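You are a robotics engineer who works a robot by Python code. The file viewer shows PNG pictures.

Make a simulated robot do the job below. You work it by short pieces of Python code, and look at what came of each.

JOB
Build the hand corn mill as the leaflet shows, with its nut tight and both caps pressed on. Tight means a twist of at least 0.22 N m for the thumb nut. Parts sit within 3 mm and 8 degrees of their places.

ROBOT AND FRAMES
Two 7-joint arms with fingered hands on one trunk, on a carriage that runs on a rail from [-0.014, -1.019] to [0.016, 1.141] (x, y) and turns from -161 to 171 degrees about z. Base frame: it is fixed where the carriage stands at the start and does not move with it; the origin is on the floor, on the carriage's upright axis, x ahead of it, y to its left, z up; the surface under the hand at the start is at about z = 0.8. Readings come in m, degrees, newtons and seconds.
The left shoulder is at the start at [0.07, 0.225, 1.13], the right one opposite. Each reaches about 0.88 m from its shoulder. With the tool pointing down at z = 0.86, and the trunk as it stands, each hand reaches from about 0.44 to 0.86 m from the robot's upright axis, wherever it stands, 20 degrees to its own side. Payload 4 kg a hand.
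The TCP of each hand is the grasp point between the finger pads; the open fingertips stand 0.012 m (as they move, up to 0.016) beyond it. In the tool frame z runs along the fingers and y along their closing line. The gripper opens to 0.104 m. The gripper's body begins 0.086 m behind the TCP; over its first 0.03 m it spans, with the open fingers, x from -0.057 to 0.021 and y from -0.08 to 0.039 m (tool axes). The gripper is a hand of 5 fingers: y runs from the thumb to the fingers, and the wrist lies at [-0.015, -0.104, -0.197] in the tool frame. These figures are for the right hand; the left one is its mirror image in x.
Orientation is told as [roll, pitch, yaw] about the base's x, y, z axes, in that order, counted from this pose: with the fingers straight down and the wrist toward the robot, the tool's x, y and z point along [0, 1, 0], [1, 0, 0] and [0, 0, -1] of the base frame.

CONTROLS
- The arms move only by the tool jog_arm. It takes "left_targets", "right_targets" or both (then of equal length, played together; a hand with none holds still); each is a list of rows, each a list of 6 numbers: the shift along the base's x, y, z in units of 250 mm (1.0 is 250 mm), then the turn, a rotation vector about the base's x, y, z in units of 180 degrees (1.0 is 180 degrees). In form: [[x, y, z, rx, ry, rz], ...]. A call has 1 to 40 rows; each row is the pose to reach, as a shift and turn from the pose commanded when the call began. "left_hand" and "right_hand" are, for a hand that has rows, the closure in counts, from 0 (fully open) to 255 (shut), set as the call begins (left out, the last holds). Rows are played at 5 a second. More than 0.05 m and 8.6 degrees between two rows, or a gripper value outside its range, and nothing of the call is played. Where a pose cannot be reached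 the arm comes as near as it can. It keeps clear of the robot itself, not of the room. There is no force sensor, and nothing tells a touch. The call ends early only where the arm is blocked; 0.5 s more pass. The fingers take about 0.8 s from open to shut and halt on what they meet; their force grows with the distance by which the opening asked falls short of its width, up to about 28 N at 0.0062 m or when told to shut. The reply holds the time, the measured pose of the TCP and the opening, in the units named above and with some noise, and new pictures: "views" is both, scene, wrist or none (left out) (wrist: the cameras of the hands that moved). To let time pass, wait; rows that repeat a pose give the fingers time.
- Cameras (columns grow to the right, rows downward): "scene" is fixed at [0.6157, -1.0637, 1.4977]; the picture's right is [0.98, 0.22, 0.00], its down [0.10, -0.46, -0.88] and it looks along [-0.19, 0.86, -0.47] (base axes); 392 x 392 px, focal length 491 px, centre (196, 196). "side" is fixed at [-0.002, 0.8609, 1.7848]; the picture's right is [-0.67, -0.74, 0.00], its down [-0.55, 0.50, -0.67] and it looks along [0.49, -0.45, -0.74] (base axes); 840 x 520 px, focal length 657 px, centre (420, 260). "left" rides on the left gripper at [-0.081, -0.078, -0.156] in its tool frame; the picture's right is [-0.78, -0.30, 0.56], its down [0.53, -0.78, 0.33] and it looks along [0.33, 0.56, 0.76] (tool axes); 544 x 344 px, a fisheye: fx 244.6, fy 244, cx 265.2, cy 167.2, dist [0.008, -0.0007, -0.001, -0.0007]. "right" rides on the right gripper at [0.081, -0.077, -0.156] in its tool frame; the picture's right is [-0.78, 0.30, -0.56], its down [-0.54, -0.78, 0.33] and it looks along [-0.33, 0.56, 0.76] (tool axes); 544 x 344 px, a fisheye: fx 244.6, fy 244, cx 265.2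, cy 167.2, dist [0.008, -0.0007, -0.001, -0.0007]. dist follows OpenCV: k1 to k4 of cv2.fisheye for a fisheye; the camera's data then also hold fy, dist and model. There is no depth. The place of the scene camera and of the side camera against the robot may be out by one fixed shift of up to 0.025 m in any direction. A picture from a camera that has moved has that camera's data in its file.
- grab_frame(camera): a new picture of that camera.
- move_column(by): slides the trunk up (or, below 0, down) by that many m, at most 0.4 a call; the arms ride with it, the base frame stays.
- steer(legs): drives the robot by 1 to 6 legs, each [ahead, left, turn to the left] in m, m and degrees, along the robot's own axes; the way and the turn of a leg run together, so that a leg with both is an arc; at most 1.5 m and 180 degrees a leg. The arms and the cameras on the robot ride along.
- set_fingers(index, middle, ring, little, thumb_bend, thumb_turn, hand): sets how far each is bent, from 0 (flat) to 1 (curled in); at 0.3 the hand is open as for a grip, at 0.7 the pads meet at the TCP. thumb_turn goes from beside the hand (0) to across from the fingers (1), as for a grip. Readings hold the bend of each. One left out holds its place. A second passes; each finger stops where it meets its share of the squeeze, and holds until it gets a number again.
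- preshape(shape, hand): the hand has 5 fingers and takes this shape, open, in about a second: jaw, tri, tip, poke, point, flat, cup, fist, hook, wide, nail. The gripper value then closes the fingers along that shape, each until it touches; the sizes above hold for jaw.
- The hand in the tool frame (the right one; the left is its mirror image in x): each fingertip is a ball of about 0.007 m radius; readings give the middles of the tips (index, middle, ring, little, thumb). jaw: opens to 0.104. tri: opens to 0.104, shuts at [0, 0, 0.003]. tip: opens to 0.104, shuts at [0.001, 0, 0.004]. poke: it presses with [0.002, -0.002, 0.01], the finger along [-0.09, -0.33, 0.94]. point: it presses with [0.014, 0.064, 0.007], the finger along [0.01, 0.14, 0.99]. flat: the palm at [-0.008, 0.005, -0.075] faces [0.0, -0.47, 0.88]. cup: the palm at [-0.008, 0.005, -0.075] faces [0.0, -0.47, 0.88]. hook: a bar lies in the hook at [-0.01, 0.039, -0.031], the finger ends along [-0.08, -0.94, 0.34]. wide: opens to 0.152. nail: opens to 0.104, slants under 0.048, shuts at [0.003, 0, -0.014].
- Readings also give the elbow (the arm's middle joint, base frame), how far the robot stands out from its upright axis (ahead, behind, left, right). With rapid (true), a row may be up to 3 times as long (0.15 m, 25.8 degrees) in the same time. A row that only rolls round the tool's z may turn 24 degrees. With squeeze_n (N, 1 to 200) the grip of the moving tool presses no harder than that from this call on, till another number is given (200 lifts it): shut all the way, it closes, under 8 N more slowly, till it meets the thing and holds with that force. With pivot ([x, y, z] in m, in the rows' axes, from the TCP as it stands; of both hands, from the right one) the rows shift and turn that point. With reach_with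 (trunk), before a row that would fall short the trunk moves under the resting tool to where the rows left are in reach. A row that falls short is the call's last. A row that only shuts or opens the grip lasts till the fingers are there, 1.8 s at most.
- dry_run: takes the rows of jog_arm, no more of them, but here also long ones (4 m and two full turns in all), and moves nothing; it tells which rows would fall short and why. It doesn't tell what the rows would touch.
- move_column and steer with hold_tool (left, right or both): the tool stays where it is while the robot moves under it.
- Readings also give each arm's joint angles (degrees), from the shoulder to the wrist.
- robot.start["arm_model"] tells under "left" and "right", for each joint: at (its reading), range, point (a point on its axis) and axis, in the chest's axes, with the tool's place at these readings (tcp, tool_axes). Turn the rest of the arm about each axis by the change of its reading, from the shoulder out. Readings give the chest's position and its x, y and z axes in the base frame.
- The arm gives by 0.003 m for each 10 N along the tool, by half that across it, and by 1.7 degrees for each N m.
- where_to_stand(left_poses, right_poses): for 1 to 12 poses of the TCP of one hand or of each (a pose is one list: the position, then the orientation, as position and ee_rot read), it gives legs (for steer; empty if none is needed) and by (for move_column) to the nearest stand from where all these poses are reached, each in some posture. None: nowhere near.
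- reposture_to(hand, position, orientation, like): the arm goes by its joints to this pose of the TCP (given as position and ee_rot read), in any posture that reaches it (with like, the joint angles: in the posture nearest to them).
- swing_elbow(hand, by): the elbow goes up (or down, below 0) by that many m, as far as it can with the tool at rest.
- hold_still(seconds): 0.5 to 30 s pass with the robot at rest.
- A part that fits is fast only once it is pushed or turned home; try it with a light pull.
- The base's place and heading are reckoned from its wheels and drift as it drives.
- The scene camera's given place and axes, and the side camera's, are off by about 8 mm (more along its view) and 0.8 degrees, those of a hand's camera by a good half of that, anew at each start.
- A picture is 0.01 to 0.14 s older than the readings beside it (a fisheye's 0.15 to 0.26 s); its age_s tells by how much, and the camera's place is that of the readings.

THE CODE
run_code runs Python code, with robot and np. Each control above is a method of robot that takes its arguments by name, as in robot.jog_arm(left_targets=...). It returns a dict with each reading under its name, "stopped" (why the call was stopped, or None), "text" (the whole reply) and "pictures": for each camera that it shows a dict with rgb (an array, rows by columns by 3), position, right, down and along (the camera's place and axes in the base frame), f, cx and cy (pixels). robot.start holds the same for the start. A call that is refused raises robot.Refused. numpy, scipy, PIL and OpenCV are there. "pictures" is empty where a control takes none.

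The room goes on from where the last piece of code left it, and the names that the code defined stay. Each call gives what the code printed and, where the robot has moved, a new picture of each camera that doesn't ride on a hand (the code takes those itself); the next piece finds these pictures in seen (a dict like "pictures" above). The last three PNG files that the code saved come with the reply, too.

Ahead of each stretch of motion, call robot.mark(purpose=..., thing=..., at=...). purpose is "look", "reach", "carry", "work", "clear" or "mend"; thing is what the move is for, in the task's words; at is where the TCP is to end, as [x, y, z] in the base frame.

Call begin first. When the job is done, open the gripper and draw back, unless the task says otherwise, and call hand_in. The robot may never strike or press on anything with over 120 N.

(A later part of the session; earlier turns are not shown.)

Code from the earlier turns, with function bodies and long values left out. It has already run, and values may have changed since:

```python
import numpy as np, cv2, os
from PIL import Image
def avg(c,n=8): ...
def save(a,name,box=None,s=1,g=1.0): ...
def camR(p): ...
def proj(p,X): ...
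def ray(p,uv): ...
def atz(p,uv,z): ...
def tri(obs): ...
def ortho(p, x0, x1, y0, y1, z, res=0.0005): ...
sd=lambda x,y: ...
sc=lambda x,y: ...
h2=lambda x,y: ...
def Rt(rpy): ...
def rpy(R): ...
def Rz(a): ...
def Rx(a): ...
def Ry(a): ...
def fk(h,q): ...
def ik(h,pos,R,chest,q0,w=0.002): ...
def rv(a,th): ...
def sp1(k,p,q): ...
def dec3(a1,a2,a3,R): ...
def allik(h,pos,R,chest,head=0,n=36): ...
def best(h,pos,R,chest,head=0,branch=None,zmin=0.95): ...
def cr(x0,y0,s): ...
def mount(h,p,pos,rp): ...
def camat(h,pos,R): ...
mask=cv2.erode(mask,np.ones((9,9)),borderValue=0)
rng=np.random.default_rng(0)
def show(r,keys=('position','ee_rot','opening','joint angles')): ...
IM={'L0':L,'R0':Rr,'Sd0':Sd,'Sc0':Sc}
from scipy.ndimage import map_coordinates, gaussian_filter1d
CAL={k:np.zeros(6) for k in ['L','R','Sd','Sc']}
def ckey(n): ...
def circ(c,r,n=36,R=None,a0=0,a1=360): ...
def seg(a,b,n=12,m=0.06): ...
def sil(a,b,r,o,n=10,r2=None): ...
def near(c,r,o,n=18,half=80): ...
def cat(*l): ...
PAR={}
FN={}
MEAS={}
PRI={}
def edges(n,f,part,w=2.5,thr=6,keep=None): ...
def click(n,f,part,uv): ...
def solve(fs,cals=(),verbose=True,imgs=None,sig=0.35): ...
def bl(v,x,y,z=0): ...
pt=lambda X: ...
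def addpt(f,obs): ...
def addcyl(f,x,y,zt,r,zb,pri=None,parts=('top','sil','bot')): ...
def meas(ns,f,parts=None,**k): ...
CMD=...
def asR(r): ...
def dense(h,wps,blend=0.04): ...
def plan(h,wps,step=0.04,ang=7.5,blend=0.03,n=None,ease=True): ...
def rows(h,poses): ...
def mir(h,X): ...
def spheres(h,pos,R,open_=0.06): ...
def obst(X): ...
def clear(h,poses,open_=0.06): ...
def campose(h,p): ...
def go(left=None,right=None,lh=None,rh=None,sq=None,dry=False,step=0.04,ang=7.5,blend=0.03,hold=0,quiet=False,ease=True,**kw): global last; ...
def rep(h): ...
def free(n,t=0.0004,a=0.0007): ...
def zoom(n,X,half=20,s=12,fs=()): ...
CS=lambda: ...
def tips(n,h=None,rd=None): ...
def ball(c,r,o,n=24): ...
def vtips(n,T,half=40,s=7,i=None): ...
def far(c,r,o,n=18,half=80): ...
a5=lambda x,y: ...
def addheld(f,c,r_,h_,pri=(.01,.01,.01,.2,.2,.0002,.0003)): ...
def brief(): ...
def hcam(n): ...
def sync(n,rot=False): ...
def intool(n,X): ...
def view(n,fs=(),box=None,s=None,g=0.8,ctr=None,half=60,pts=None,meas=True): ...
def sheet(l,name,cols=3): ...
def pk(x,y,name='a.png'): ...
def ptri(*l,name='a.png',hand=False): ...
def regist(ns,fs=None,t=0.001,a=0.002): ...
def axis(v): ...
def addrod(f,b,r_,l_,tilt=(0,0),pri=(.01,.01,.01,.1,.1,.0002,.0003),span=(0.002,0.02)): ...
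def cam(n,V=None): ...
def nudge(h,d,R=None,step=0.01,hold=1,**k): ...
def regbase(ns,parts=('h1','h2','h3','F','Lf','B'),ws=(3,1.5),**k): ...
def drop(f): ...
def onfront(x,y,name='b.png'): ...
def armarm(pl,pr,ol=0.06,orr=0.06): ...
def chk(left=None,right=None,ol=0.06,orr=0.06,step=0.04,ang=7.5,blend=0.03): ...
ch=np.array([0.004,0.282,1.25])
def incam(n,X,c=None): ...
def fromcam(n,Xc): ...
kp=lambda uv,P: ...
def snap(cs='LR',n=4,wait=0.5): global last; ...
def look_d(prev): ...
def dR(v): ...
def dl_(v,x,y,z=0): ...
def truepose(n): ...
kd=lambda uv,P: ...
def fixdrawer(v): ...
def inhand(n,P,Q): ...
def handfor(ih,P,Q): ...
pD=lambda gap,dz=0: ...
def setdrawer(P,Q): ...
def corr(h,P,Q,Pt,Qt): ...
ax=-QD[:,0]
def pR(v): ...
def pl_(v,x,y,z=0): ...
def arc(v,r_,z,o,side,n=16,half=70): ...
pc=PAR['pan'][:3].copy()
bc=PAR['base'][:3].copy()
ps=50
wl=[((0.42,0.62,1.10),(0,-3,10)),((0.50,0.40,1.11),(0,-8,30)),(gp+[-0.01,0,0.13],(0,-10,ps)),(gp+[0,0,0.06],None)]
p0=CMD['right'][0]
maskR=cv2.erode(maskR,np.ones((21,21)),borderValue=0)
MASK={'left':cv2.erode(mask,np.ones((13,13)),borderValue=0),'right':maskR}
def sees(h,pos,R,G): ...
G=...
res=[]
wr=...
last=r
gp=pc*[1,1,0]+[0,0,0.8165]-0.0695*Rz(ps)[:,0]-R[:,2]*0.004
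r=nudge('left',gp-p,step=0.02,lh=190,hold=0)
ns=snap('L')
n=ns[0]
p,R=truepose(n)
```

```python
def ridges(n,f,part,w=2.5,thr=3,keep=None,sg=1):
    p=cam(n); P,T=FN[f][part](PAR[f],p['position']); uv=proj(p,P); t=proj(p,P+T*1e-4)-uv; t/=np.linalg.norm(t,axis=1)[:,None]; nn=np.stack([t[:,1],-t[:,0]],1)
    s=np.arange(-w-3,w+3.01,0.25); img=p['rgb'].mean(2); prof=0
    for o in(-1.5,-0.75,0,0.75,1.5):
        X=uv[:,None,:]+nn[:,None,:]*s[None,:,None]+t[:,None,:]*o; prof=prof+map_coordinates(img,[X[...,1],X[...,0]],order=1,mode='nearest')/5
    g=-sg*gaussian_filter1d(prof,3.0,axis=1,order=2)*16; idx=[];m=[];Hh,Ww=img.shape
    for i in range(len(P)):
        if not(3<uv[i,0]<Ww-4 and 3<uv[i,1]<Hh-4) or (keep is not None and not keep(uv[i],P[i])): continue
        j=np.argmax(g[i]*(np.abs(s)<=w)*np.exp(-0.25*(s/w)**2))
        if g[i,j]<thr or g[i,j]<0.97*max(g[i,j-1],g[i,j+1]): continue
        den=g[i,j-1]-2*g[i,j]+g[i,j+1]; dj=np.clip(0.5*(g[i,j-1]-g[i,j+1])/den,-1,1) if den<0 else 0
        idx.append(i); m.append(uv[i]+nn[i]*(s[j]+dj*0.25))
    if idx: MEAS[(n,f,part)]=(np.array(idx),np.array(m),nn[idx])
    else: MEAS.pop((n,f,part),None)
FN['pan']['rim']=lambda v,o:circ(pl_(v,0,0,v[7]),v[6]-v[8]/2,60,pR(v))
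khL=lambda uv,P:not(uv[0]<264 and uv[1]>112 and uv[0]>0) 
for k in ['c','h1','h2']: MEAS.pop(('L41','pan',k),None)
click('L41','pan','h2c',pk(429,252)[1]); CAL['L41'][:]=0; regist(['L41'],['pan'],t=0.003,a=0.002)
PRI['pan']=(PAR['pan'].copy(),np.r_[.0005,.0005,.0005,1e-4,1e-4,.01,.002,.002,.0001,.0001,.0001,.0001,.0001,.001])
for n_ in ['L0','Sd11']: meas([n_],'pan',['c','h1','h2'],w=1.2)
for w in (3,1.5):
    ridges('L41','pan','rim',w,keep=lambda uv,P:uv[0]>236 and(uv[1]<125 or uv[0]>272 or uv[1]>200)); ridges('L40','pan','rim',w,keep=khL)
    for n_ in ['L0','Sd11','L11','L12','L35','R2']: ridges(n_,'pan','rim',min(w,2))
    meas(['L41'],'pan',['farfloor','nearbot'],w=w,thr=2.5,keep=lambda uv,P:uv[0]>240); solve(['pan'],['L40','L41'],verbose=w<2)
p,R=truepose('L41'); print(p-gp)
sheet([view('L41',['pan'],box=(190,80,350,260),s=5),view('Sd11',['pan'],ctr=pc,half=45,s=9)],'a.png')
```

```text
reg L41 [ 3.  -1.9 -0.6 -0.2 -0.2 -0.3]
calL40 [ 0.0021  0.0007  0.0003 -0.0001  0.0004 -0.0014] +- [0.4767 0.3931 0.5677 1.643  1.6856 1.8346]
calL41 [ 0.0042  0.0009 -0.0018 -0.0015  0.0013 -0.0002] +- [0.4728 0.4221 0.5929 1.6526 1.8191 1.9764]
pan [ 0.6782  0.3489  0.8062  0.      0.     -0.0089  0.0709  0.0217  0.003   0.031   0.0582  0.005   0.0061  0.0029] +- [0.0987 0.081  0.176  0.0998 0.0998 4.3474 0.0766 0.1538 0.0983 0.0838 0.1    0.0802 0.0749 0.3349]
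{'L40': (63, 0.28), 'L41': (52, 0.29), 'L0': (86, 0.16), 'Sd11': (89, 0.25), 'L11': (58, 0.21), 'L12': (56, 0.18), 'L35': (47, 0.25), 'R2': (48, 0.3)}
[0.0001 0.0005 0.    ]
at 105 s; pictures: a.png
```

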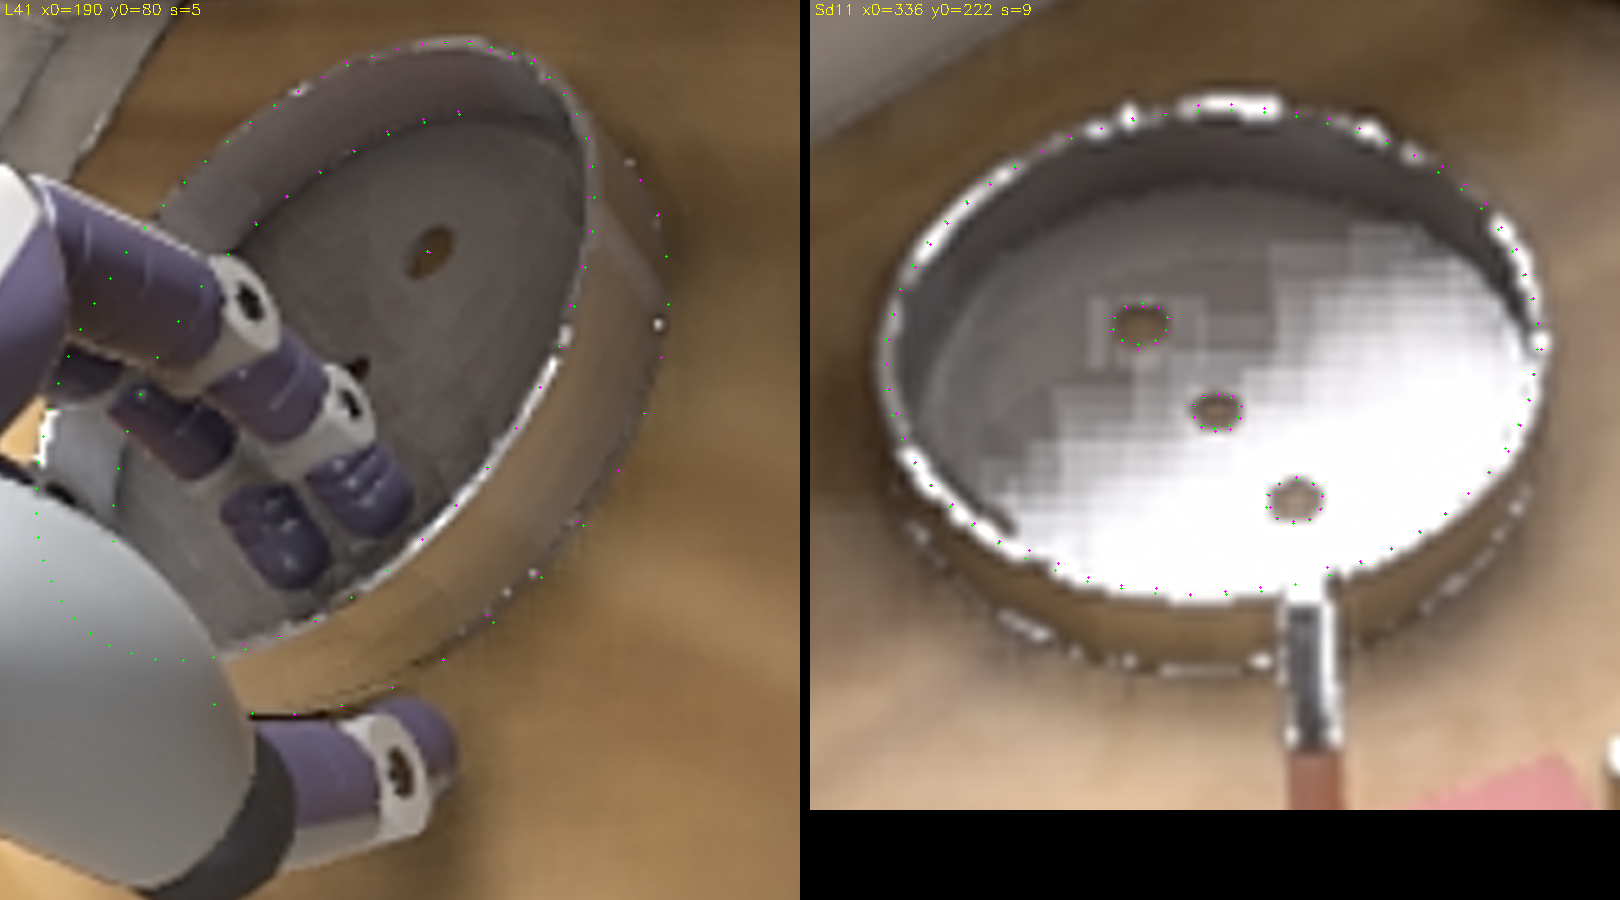

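```python
r=go([(CMD['left'][0],None)],lh=255,sq=200); print(r['left_fingertips'])
n1=snap('L')[0]
robot.mark(purpose='carry',thing='pan',at=[0.53,0.53,1.07])
r=nudge('left',[-0.004,0,0.03],step=0.01,hold=0); print(r['left_fingertips'])
ns=snap('LDC'); n=ns[0]
sheet([view(n1,box=(190,70,350,260),s=4),view(n,box=(190,70,350,260),s=4),view(ns[1],ctr=pc+[0,0,.03],half=55,s=7),view(ns[2],ctr=pc+[0,0,.03],half=40,s=9)],'a.png',2)
```

```text
t 107.0 left pos [0.6299, 0.2942, 0.8215] err mm [ 1.8 -1.3 -0.4] rot [-0.1, -10.4, 49.8] open 0.0011 q [65.1, -4.3, -96.4, 55.6, 28.7, -94.8, 118.8]
[[-0.0085, 0.0064, 0.0031], [0.0098, 0.0057, 0.0049], [0.0241, -0.007, -0.0557], [0.0358, -0.0078, -0.0629], [-0.0008, -0.0071, 0.0023]]
L42 tcp from cam [0.6294 0.2945 0.822 ] [ -0.06 -10.38  49.77] minus cmd mm [ 1.3 -1.   0.2]
t 109.0 left pos [0.6259, 0.295, 0.8512] err mm [ 1.8 -0.5 -0.7] rot [-0.1, -10.3, 49.8] open 0.0 q [67.2, -2.1, -94.5, 61.8, 29.5, -99.2, 118.5]
[[-0.0107, 0.0066, 0.0037], [0.008, 0.0063, 0.004], [0.0245, -0.004, -0.0651], [0.0372, -0.0061, -0.07], [-0.0017, -0.0056, 0.0018]]
L43 tcp from cam [0.6257 0.2945 0.8502] [ -0.17 -10.25  49.92] minus cmd mm [ 1.6 -1.  -1.7]
at 109 s; pictures: scene, side, a.png
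```

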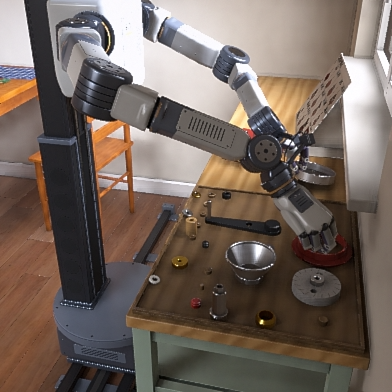

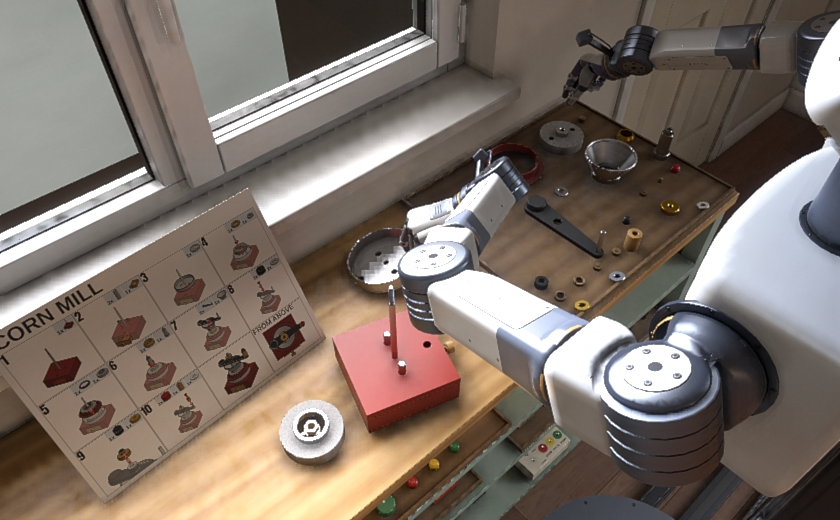

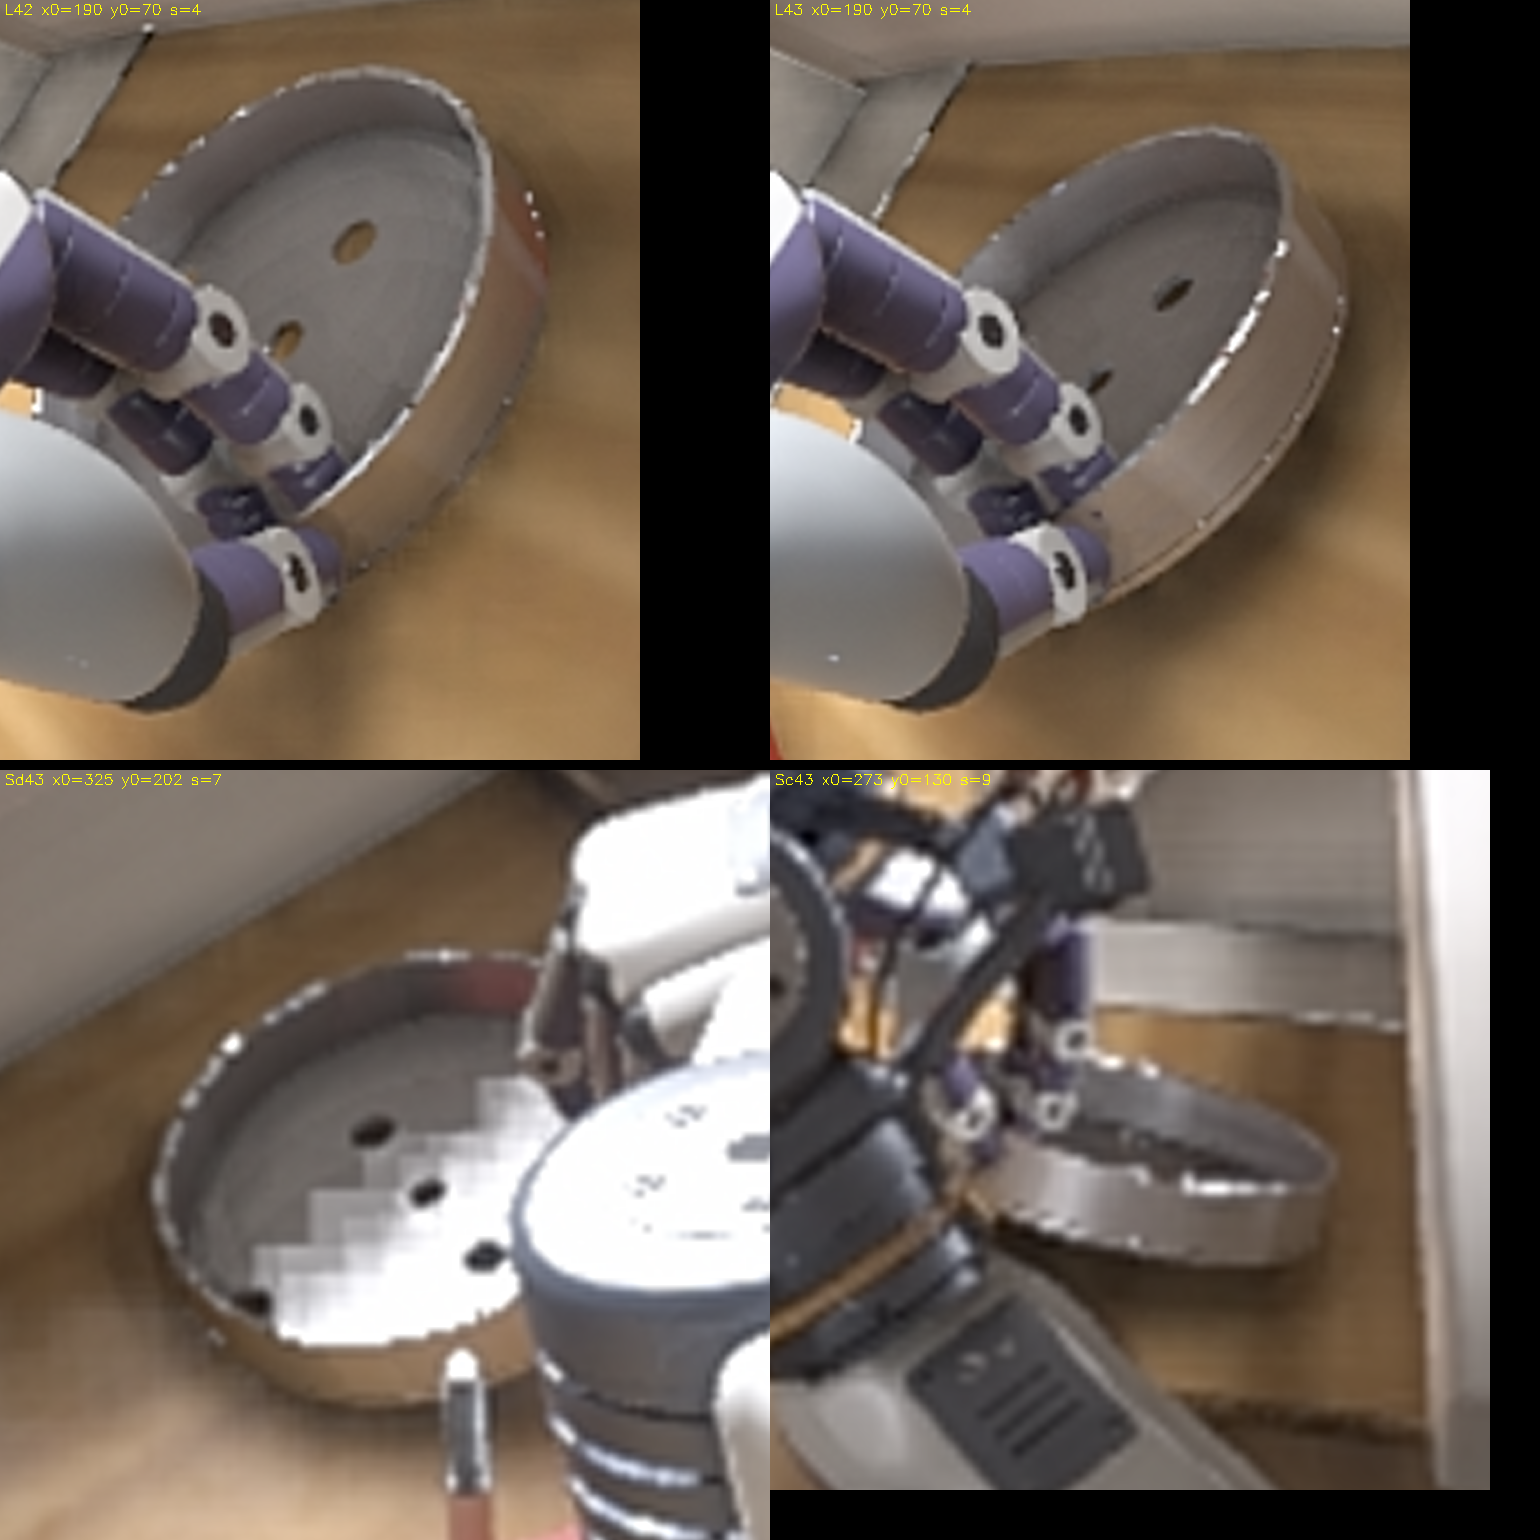

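```python
import inspect
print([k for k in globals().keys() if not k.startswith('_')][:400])
print(CMD['left'][0], rpy(CMD['left'][1]))
print(list(IM.keys())[-8:])
print({k:(v if k not in('pictures','text') else None) for k,v in last.items()})
```

```text
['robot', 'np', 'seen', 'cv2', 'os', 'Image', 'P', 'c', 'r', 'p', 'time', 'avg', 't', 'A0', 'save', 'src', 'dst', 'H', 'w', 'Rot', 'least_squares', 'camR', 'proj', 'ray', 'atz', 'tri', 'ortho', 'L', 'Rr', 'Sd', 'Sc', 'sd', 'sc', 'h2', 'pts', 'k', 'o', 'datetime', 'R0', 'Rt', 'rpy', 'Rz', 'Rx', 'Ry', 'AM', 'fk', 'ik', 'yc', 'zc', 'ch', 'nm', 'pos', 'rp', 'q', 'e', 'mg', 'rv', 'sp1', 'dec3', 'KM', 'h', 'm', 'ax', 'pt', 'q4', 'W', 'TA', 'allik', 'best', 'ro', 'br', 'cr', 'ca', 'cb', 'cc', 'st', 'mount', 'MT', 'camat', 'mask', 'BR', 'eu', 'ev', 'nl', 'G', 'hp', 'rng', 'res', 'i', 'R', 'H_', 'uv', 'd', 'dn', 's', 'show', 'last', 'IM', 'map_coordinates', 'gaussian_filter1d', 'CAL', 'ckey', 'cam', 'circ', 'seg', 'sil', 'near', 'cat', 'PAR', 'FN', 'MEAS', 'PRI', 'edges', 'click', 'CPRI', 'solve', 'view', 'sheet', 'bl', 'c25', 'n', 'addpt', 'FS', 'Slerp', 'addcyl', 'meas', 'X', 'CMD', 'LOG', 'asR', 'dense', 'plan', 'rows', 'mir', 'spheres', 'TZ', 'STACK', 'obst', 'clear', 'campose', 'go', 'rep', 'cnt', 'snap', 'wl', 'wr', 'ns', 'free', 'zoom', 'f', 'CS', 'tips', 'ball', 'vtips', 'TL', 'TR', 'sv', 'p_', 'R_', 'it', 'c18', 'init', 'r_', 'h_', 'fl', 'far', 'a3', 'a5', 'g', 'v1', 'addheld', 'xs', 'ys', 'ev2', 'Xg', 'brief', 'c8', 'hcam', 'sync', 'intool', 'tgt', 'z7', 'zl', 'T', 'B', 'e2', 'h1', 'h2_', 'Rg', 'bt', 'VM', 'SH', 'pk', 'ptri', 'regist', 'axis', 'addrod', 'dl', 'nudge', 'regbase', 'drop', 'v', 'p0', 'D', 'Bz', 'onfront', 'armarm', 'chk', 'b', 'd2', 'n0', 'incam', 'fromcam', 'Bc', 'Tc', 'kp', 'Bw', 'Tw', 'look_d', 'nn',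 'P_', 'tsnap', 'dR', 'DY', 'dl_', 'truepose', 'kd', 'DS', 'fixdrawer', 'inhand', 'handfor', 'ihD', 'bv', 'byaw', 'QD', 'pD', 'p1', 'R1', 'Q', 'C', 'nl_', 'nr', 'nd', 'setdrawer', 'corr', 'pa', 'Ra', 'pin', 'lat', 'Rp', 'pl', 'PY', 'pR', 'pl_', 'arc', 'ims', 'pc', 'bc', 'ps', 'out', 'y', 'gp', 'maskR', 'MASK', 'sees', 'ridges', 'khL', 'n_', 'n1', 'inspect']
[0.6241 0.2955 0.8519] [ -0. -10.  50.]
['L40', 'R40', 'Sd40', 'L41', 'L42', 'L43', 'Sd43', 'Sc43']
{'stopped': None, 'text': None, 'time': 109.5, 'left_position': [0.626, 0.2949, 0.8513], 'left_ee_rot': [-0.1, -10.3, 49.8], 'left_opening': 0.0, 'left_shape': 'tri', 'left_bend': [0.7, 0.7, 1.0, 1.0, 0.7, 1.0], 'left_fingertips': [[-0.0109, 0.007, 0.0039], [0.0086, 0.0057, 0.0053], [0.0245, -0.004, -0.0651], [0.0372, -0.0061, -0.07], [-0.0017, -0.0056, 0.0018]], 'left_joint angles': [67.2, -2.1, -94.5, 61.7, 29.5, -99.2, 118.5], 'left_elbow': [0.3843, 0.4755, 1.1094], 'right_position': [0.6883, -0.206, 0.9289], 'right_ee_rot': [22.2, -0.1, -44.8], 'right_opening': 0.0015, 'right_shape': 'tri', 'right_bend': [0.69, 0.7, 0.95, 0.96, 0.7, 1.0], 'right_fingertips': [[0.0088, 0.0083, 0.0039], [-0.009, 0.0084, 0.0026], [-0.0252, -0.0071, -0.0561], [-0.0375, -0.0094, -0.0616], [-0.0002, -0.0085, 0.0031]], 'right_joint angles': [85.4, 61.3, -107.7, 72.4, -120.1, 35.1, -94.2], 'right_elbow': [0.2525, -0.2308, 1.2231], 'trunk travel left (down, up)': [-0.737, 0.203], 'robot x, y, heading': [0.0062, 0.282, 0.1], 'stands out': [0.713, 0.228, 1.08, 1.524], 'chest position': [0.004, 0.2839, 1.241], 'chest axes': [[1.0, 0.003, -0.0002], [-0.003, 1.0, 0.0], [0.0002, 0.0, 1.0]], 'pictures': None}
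at 109 s; pictures: none, as the robot has not moved
```

```python
Image.fromarray(cv2.resize(IM['L43']['rgb'],None,fx=2,fy=2,interpolation=cv2.INTER_CUBIC)).save('a.png')
Image.fromarray(cv2.resize(IM['Sd43']['rgb'],None,fx=2,fy=2,interpolation=cv2.INTER_CUBIC)).save('b.png')
Image.fromarray(cv2.resize(IM['Sc43']['rgb'],None,fx=3,fy=3,interpolation=cv2.INTER_CUBIC)).save('c.png')
print(PAR['pan'], PRI['pan'], list(PAR.keys()))
```

```text
Traceback (most recent call last):
  File "code80", line 1, in <module>
    Image.fromarray(cv2.resize(IM['L43']['rgb'],None,fx=2,fy=2,interpolation=cv2.INTER_CUBIC)).save('a.png')
    ~~~~~~~~~~~~~~~^^^^^^^^^^^^^^^^^^^^^^^^^^^^^^^^^^^^^^^^^^^^^^^^^^^^^^^^^^^^^^^^^^^^^^^^^^^
TypeError: Cannot handle this data type: (1, 1, 3), <f4
at 109 s; pictures: none, as the robot has not moved
```

```python
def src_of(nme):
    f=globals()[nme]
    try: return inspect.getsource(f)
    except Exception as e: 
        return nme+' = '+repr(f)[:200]
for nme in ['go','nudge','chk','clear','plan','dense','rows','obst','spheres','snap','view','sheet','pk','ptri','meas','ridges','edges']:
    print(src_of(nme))
```

```text
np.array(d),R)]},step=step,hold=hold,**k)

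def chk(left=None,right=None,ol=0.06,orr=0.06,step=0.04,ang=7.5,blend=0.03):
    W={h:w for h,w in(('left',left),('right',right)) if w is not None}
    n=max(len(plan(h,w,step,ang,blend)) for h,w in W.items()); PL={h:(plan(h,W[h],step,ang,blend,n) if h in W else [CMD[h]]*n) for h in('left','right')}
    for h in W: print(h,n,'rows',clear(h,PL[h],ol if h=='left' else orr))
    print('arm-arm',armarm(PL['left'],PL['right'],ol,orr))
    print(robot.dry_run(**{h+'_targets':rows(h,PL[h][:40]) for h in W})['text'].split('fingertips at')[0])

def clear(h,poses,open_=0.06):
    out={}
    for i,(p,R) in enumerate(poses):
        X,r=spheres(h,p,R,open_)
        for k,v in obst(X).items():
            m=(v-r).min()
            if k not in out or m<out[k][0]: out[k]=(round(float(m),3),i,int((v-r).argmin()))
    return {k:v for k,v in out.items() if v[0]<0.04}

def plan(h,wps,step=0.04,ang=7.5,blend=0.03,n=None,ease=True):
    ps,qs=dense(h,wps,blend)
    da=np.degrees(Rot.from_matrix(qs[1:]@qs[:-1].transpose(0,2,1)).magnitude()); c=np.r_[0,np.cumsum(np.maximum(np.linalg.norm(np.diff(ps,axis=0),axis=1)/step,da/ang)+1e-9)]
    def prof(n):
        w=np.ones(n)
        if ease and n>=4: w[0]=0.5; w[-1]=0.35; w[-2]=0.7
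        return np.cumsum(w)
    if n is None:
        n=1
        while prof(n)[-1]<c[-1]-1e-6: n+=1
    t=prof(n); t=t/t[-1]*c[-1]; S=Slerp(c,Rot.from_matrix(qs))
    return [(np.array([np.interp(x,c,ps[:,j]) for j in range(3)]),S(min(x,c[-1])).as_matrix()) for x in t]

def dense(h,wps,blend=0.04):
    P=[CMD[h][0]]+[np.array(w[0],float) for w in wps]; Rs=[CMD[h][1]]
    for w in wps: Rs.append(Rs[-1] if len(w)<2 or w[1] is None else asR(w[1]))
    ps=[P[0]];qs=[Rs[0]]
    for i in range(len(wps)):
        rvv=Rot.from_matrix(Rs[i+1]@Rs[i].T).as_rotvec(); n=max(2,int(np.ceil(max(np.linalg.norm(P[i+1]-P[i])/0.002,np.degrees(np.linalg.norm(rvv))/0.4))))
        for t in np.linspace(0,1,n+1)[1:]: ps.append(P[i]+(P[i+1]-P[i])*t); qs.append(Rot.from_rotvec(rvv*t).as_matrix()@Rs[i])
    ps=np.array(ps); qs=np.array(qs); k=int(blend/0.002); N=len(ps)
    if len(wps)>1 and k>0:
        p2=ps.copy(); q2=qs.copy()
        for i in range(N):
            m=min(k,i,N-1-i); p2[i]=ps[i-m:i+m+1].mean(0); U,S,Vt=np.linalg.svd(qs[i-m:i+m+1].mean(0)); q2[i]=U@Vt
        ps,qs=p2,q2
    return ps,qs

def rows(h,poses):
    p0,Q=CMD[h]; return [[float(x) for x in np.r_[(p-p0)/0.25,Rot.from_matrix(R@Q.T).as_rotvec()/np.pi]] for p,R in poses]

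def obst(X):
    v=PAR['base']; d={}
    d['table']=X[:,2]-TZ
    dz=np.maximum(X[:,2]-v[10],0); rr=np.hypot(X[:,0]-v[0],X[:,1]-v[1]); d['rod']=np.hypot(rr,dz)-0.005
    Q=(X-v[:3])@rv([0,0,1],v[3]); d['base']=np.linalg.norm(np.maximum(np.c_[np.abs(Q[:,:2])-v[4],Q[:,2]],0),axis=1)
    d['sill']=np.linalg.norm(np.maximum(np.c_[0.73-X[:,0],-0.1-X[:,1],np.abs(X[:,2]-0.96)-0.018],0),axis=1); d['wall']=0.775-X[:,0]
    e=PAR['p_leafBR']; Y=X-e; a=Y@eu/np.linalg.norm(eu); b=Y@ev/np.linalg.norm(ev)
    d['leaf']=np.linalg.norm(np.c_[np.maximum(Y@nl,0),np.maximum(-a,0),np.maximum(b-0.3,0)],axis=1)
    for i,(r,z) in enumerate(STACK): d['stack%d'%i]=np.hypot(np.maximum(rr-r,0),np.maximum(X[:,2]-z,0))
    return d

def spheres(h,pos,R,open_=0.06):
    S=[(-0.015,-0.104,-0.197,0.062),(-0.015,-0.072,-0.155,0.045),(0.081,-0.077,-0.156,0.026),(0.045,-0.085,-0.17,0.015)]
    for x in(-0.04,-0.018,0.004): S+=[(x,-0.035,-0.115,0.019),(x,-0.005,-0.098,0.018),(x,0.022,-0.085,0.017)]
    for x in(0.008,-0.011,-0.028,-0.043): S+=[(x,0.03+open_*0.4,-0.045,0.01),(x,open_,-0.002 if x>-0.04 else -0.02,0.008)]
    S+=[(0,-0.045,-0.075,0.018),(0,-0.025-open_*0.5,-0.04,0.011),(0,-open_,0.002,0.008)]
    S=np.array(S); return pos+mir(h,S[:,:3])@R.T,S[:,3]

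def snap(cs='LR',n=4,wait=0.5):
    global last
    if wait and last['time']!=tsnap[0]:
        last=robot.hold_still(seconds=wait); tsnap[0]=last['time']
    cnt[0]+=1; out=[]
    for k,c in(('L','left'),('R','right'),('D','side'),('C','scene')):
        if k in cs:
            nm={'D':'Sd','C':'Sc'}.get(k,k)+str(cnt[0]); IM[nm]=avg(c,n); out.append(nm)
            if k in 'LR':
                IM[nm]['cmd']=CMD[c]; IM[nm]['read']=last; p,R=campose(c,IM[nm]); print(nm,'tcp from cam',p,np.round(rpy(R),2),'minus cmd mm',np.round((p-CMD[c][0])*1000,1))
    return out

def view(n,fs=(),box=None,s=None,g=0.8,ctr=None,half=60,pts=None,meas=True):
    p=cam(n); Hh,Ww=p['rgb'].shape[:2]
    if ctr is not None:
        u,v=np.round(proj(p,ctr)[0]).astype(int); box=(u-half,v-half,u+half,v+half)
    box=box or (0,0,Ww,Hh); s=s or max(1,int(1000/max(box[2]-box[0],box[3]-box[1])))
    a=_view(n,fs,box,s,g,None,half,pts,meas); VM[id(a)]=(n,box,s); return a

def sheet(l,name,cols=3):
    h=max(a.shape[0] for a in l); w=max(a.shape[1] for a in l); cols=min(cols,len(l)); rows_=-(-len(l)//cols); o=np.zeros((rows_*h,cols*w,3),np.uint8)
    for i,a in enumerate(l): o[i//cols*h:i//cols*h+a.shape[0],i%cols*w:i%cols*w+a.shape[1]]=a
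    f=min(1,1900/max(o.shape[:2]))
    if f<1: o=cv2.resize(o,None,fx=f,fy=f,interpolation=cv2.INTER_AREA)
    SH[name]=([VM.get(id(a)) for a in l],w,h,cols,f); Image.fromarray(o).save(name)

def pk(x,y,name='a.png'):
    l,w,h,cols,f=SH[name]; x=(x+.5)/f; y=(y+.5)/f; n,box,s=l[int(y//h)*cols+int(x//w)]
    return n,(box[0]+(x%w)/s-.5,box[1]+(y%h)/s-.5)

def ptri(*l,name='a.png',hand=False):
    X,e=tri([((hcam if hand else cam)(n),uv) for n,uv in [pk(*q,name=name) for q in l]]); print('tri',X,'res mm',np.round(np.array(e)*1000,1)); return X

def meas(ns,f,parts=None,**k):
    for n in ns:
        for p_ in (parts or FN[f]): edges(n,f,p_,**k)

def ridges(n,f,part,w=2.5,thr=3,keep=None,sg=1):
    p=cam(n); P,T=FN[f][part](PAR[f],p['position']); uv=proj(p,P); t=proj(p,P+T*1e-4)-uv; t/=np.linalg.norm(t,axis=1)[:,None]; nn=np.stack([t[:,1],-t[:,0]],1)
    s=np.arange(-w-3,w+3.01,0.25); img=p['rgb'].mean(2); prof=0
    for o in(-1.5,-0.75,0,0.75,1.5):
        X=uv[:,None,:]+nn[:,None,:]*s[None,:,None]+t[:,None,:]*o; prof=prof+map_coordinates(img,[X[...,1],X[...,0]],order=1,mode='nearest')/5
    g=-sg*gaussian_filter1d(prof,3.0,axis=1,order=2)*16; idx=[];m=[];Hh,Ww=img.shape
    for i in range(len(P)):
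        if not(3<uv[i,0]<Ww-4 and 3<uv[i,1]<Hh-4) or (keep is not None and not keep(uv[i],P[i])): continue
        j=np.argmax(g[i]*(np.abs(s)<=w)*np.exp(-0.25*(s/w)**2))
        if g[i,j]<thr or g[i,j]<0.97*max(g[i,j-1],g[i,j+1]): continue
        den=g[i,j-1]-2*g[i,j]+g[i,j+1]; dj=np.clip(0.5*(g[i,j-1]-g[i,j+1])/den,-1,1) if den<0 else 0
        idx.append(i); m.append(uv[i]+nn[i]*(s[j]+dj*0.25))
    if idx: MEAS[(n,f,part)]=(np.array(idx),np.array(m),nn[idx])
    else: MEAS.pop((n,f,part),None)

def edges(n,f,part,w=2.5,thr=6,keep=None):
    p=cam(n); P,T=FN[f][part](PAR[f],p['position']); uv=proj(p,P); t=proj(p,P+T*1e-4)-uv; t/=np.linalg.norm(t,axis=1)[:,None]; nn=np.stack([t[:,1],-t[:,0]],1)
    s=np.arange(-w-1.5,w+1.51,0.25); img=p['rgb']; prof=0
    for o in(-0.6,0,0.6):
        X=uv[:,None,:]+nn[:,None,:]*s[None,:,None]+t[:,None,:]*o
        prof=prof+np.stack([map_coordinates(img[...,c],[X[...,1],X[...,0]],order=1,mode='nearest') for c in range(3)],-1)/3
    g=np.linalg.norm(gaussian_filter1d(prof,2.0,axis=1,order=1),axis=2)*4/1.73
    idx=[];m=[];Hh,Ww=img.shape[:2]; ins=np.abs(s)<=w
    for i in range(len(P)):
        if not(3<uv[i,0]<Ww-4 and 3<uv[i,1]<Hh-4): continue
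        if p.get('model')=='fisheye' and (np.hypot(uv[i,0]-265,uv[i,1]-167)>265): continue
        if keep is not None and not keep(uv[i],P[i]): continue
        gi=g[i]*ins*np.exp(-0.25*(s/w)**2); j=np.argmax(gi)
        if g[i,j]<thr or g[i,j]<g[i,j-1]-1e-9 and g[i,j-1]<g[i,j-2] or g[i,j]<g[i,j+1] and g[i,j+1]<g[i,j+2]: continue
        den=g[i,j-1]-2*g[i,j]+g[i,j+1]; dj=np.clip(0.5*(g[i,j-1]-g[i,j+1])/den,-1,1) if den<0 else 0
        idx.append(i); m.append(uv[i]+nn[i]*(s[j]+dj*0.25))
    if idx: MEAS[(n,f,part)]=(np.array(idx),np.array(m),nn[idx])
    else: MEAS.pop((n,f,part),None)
at 109 s; pictures: none, as the robot has not moved
```

```python
def big(n,s=2,box=None,fn='a.png',gam=1.0):
    a=np.clip(np.array(IM[n]['rgb'],np.float32),0,255)
    if box: a=a[box[1]:box[3],box[0]:box[2]]
    a=np.clip(cv2.resize(a,None,fx=s,fy=s,interpolation=cv2.INTER_CUBIC),0,255)
    a=255*(a/255)**gam
    if fn: Image.fromarray(a.astype(np.uint8)).save(fn)
    return a
big('L43',2.5,fn='a.png');big('Sd43',2,fn='b.png');big('Sc43',3,fn='c.png')
print(PAR['pan'], PRI['pan'], list(PAR.keys()))
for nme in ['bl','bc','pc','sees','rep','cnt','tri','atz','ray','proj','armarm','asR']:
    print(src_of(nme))
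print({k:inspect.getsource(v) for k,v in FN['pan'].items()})
```

```text
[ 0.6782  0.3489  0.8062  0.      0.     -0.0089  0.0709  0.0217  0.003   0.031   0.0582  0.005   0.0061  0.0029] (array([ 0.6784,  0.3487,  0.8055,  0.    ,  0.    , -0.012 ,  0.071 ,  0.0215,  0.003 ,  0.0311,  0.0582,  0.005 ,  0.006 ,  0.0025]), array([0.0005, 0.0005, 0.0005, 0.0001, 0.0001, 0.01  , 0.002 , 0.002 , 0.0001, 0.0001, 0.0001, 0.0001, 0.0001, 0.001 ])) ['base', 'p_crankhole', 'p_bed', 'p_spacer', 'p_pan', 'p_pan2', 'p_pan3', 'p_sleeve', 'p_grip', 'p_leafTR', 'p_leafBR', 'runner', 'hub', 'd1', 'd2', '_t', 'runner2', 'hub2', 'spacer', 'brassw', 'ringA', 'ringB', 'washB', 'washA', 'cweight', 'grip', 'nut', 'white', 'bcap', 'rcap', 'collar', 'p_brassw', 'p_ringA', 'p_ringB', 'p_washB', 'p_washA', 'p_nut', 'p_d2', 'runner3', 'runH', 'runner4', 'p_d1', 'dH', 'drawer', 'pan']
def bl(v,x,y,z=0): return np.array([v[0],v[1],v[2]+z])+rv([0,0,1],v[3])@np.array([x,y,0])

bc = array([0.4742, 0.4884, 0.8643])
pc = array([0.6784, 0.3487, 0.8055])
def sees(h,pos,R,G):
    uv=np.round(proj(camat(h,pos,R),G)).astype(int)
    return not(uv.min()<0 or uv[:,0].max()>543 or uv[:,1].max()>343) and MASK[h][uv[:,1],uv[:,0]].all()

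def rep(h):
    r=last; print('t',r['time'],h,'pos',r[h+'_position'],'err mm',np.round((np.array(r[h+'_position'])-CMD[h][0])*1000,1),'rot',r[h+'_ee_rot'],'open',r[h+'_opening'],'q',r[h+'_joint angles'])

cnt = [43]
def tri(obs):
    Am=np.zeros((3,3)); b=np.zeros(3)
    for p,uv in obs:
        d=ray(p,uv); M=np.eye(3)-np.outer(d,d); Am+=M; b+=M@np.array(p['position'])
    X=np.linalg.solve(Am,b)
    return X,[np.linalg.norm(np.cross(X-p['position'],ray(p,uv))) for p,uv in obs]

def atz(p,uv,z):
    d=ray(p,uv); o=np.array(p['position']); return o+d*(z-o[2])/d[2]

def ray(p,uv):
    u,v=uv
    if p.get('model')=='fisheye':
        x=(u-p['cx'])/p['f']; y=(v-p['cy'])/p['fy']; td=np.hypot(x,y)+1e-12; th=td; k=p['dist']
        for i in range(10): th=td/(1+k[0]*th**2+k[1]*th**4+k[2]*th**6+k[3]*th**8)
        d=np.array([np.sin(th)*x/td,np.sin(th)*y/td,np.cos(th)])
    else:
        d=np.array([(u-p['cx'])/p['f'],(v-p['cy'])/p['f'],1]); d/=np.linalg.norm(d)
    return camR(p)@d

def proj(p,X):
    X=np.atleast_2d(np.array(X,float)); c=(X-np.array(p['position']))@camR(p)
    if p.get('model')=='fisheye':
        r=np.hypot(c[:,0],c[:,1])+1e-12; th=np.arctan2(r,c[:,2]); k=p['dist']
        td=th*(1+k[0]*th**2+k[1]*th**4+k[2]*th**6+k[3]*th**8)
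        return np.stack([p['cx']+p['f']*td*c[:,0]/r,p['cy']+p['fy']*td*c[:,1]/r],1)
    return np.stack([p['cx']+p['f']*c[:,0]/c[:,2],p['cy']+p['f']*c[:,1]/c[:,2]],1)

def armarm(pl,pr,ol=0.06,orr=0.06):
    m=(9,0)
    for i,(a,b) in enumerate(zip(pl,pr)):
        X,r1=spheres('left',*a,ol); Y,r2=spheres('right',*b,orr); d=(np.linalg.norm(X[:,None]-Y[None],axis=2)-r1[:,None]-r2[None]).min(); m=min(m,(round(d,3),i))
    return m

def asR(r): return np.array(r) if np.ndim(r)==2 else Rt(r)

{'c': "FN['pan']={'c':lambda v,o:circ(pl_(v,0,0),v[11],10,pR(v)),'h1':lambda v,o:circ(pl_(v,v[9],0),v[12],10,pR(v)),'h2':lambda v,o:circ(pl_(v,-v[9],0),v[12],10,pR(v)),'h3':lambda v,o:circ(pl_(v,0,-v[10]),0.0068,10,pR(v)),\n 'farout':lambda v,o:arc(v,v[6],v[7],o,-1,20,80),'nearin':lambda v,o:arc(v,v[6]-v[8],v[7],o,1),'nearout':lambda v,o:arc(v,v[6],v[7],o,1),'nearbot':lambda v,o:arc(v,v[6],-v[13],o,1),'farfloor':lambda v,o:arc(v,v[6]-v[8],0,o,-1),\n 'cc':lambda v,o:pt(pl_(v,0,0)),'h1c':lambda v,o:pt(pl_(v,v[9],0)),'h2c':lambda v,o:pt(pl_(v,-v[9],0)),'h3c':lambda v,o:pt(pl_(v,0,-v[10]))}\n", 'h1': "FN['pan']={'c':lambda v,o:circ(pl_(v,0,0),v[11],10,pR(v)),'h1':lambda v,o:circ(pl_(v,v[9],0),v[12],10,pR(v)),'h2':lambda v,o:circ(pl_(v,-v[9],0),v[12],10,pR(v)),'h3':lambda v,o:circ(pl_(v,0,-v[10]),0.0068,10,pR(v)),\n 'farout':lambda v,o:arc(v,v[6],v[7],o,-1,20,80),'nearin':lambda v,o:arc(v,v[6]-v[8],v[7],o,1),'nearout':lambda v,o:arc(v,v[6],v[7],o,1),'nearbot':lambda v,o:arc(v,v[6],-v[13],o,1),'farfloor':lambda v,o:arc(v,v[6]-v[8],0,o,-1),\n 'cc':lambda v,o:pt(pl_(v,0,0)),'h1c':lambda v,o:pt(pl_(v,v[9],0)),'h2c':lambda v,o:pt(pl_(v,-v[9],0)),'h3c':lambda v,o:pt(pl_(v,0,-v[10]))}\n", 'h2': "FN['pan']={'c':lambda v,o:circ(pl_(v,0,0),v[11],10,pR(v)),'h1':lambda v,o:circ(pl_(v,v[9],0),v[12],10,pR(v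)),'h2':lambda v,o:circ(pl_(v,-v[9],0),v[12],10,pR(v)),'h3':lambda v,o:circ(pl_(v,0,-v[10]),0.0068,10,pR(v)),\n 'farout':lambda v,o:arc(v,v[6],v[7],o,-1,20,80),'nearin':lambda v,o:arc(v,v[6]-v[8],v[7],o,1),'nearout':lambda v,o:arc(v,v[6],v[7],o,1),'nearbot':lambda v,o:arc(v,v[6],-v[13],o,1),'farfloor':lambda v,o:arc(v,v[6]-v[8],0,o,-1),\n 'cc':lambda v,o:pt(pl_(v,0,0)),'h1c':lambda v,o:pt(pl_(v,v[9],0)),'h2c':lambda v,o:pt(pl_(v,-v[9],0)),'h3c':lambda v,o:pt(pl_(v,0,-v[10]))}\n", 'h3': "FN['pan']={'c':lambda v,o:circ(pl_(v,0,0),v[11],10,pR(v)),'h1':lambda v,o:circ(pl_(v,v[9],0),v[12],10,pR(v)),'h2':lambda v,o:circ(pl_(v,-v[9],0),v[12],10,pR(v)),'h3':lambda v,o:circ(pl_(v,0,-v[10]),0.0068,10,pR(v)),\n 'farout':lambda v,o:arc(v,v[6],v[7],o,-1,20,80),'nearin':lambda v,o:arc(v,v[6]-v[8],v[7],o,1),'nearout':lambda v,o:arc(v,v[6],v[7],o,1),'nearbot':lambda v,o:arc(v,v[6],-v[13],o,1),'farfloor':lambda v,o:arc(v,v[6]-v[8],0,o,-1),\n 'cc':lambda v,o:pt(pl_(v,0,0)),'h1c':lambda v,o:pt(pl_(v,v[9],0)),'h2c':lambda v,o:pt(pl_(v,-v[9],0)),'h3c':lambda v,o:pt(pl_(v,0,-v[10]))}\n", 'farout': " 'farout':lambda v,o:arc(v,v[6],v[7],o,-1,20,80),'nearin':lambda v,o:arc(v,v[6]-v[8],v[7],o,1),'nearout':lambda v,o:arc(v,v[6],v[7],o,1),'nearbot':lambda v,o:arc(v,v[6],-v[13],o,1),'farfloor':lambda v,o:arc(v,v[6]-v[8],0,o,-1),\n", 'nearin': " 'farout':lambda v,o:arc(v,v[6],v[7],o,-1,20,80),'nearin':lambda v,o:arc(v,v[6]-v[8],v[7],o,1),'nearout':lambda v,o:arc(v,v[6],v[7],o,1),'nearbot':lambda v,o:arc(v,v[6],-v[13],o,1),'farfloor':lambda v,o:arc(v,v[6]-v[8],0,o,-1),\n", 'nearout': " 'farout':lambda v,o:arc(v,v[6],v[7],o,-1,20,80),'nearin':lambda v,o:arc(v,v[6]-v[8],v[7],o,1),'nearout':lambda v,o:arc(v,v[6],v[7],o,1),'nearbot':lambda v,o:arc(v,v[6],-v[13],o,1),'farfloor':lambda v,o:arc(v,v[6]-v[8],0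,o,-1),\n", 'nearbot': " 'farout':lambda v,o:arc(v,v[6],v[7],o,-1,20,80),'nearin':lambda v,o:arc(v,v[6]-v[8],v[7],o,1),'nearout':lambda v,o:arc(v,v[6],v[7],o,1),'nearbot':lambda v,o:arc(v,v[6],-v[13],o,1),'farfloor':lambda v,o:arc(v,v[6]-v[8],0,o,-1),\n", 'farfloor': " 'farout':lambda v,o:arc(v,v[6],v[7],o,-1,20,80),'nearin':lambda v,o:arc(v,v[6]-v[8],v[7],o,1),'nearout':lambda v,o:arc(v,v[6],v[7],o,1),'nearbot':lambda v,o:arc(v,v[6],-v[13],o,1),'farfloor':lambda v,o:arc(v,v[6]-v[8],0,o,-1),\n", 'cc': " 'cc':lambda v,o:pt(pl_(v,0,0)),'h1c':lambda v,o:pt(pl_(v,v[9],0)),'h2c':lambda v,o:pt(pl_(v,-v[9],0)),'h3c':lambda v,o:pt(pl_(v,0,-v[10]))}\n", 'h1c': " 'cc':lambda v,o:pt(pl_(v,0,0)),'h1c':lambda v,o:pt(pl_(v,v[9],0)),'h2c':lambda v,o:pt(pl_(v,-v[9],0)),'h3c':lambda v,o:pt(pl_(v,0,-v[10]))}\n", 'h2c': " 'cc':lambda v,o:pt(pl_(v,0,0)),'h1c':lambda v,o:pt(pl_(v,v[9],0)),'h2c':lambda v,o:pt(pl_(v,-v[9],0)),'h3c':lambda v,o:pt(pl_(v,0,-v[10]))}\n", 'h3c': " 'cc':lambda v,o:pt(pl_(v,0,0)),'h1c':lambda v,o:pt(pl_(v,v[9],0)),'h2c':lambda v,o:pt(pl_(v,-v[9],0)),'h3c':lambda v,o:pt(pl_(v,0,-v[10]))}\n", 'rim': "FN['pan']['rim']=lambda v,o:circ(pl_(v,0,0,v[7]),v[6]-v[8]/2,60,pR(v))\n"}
at 109 s; pictures: a.png, b.png, c.png
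```

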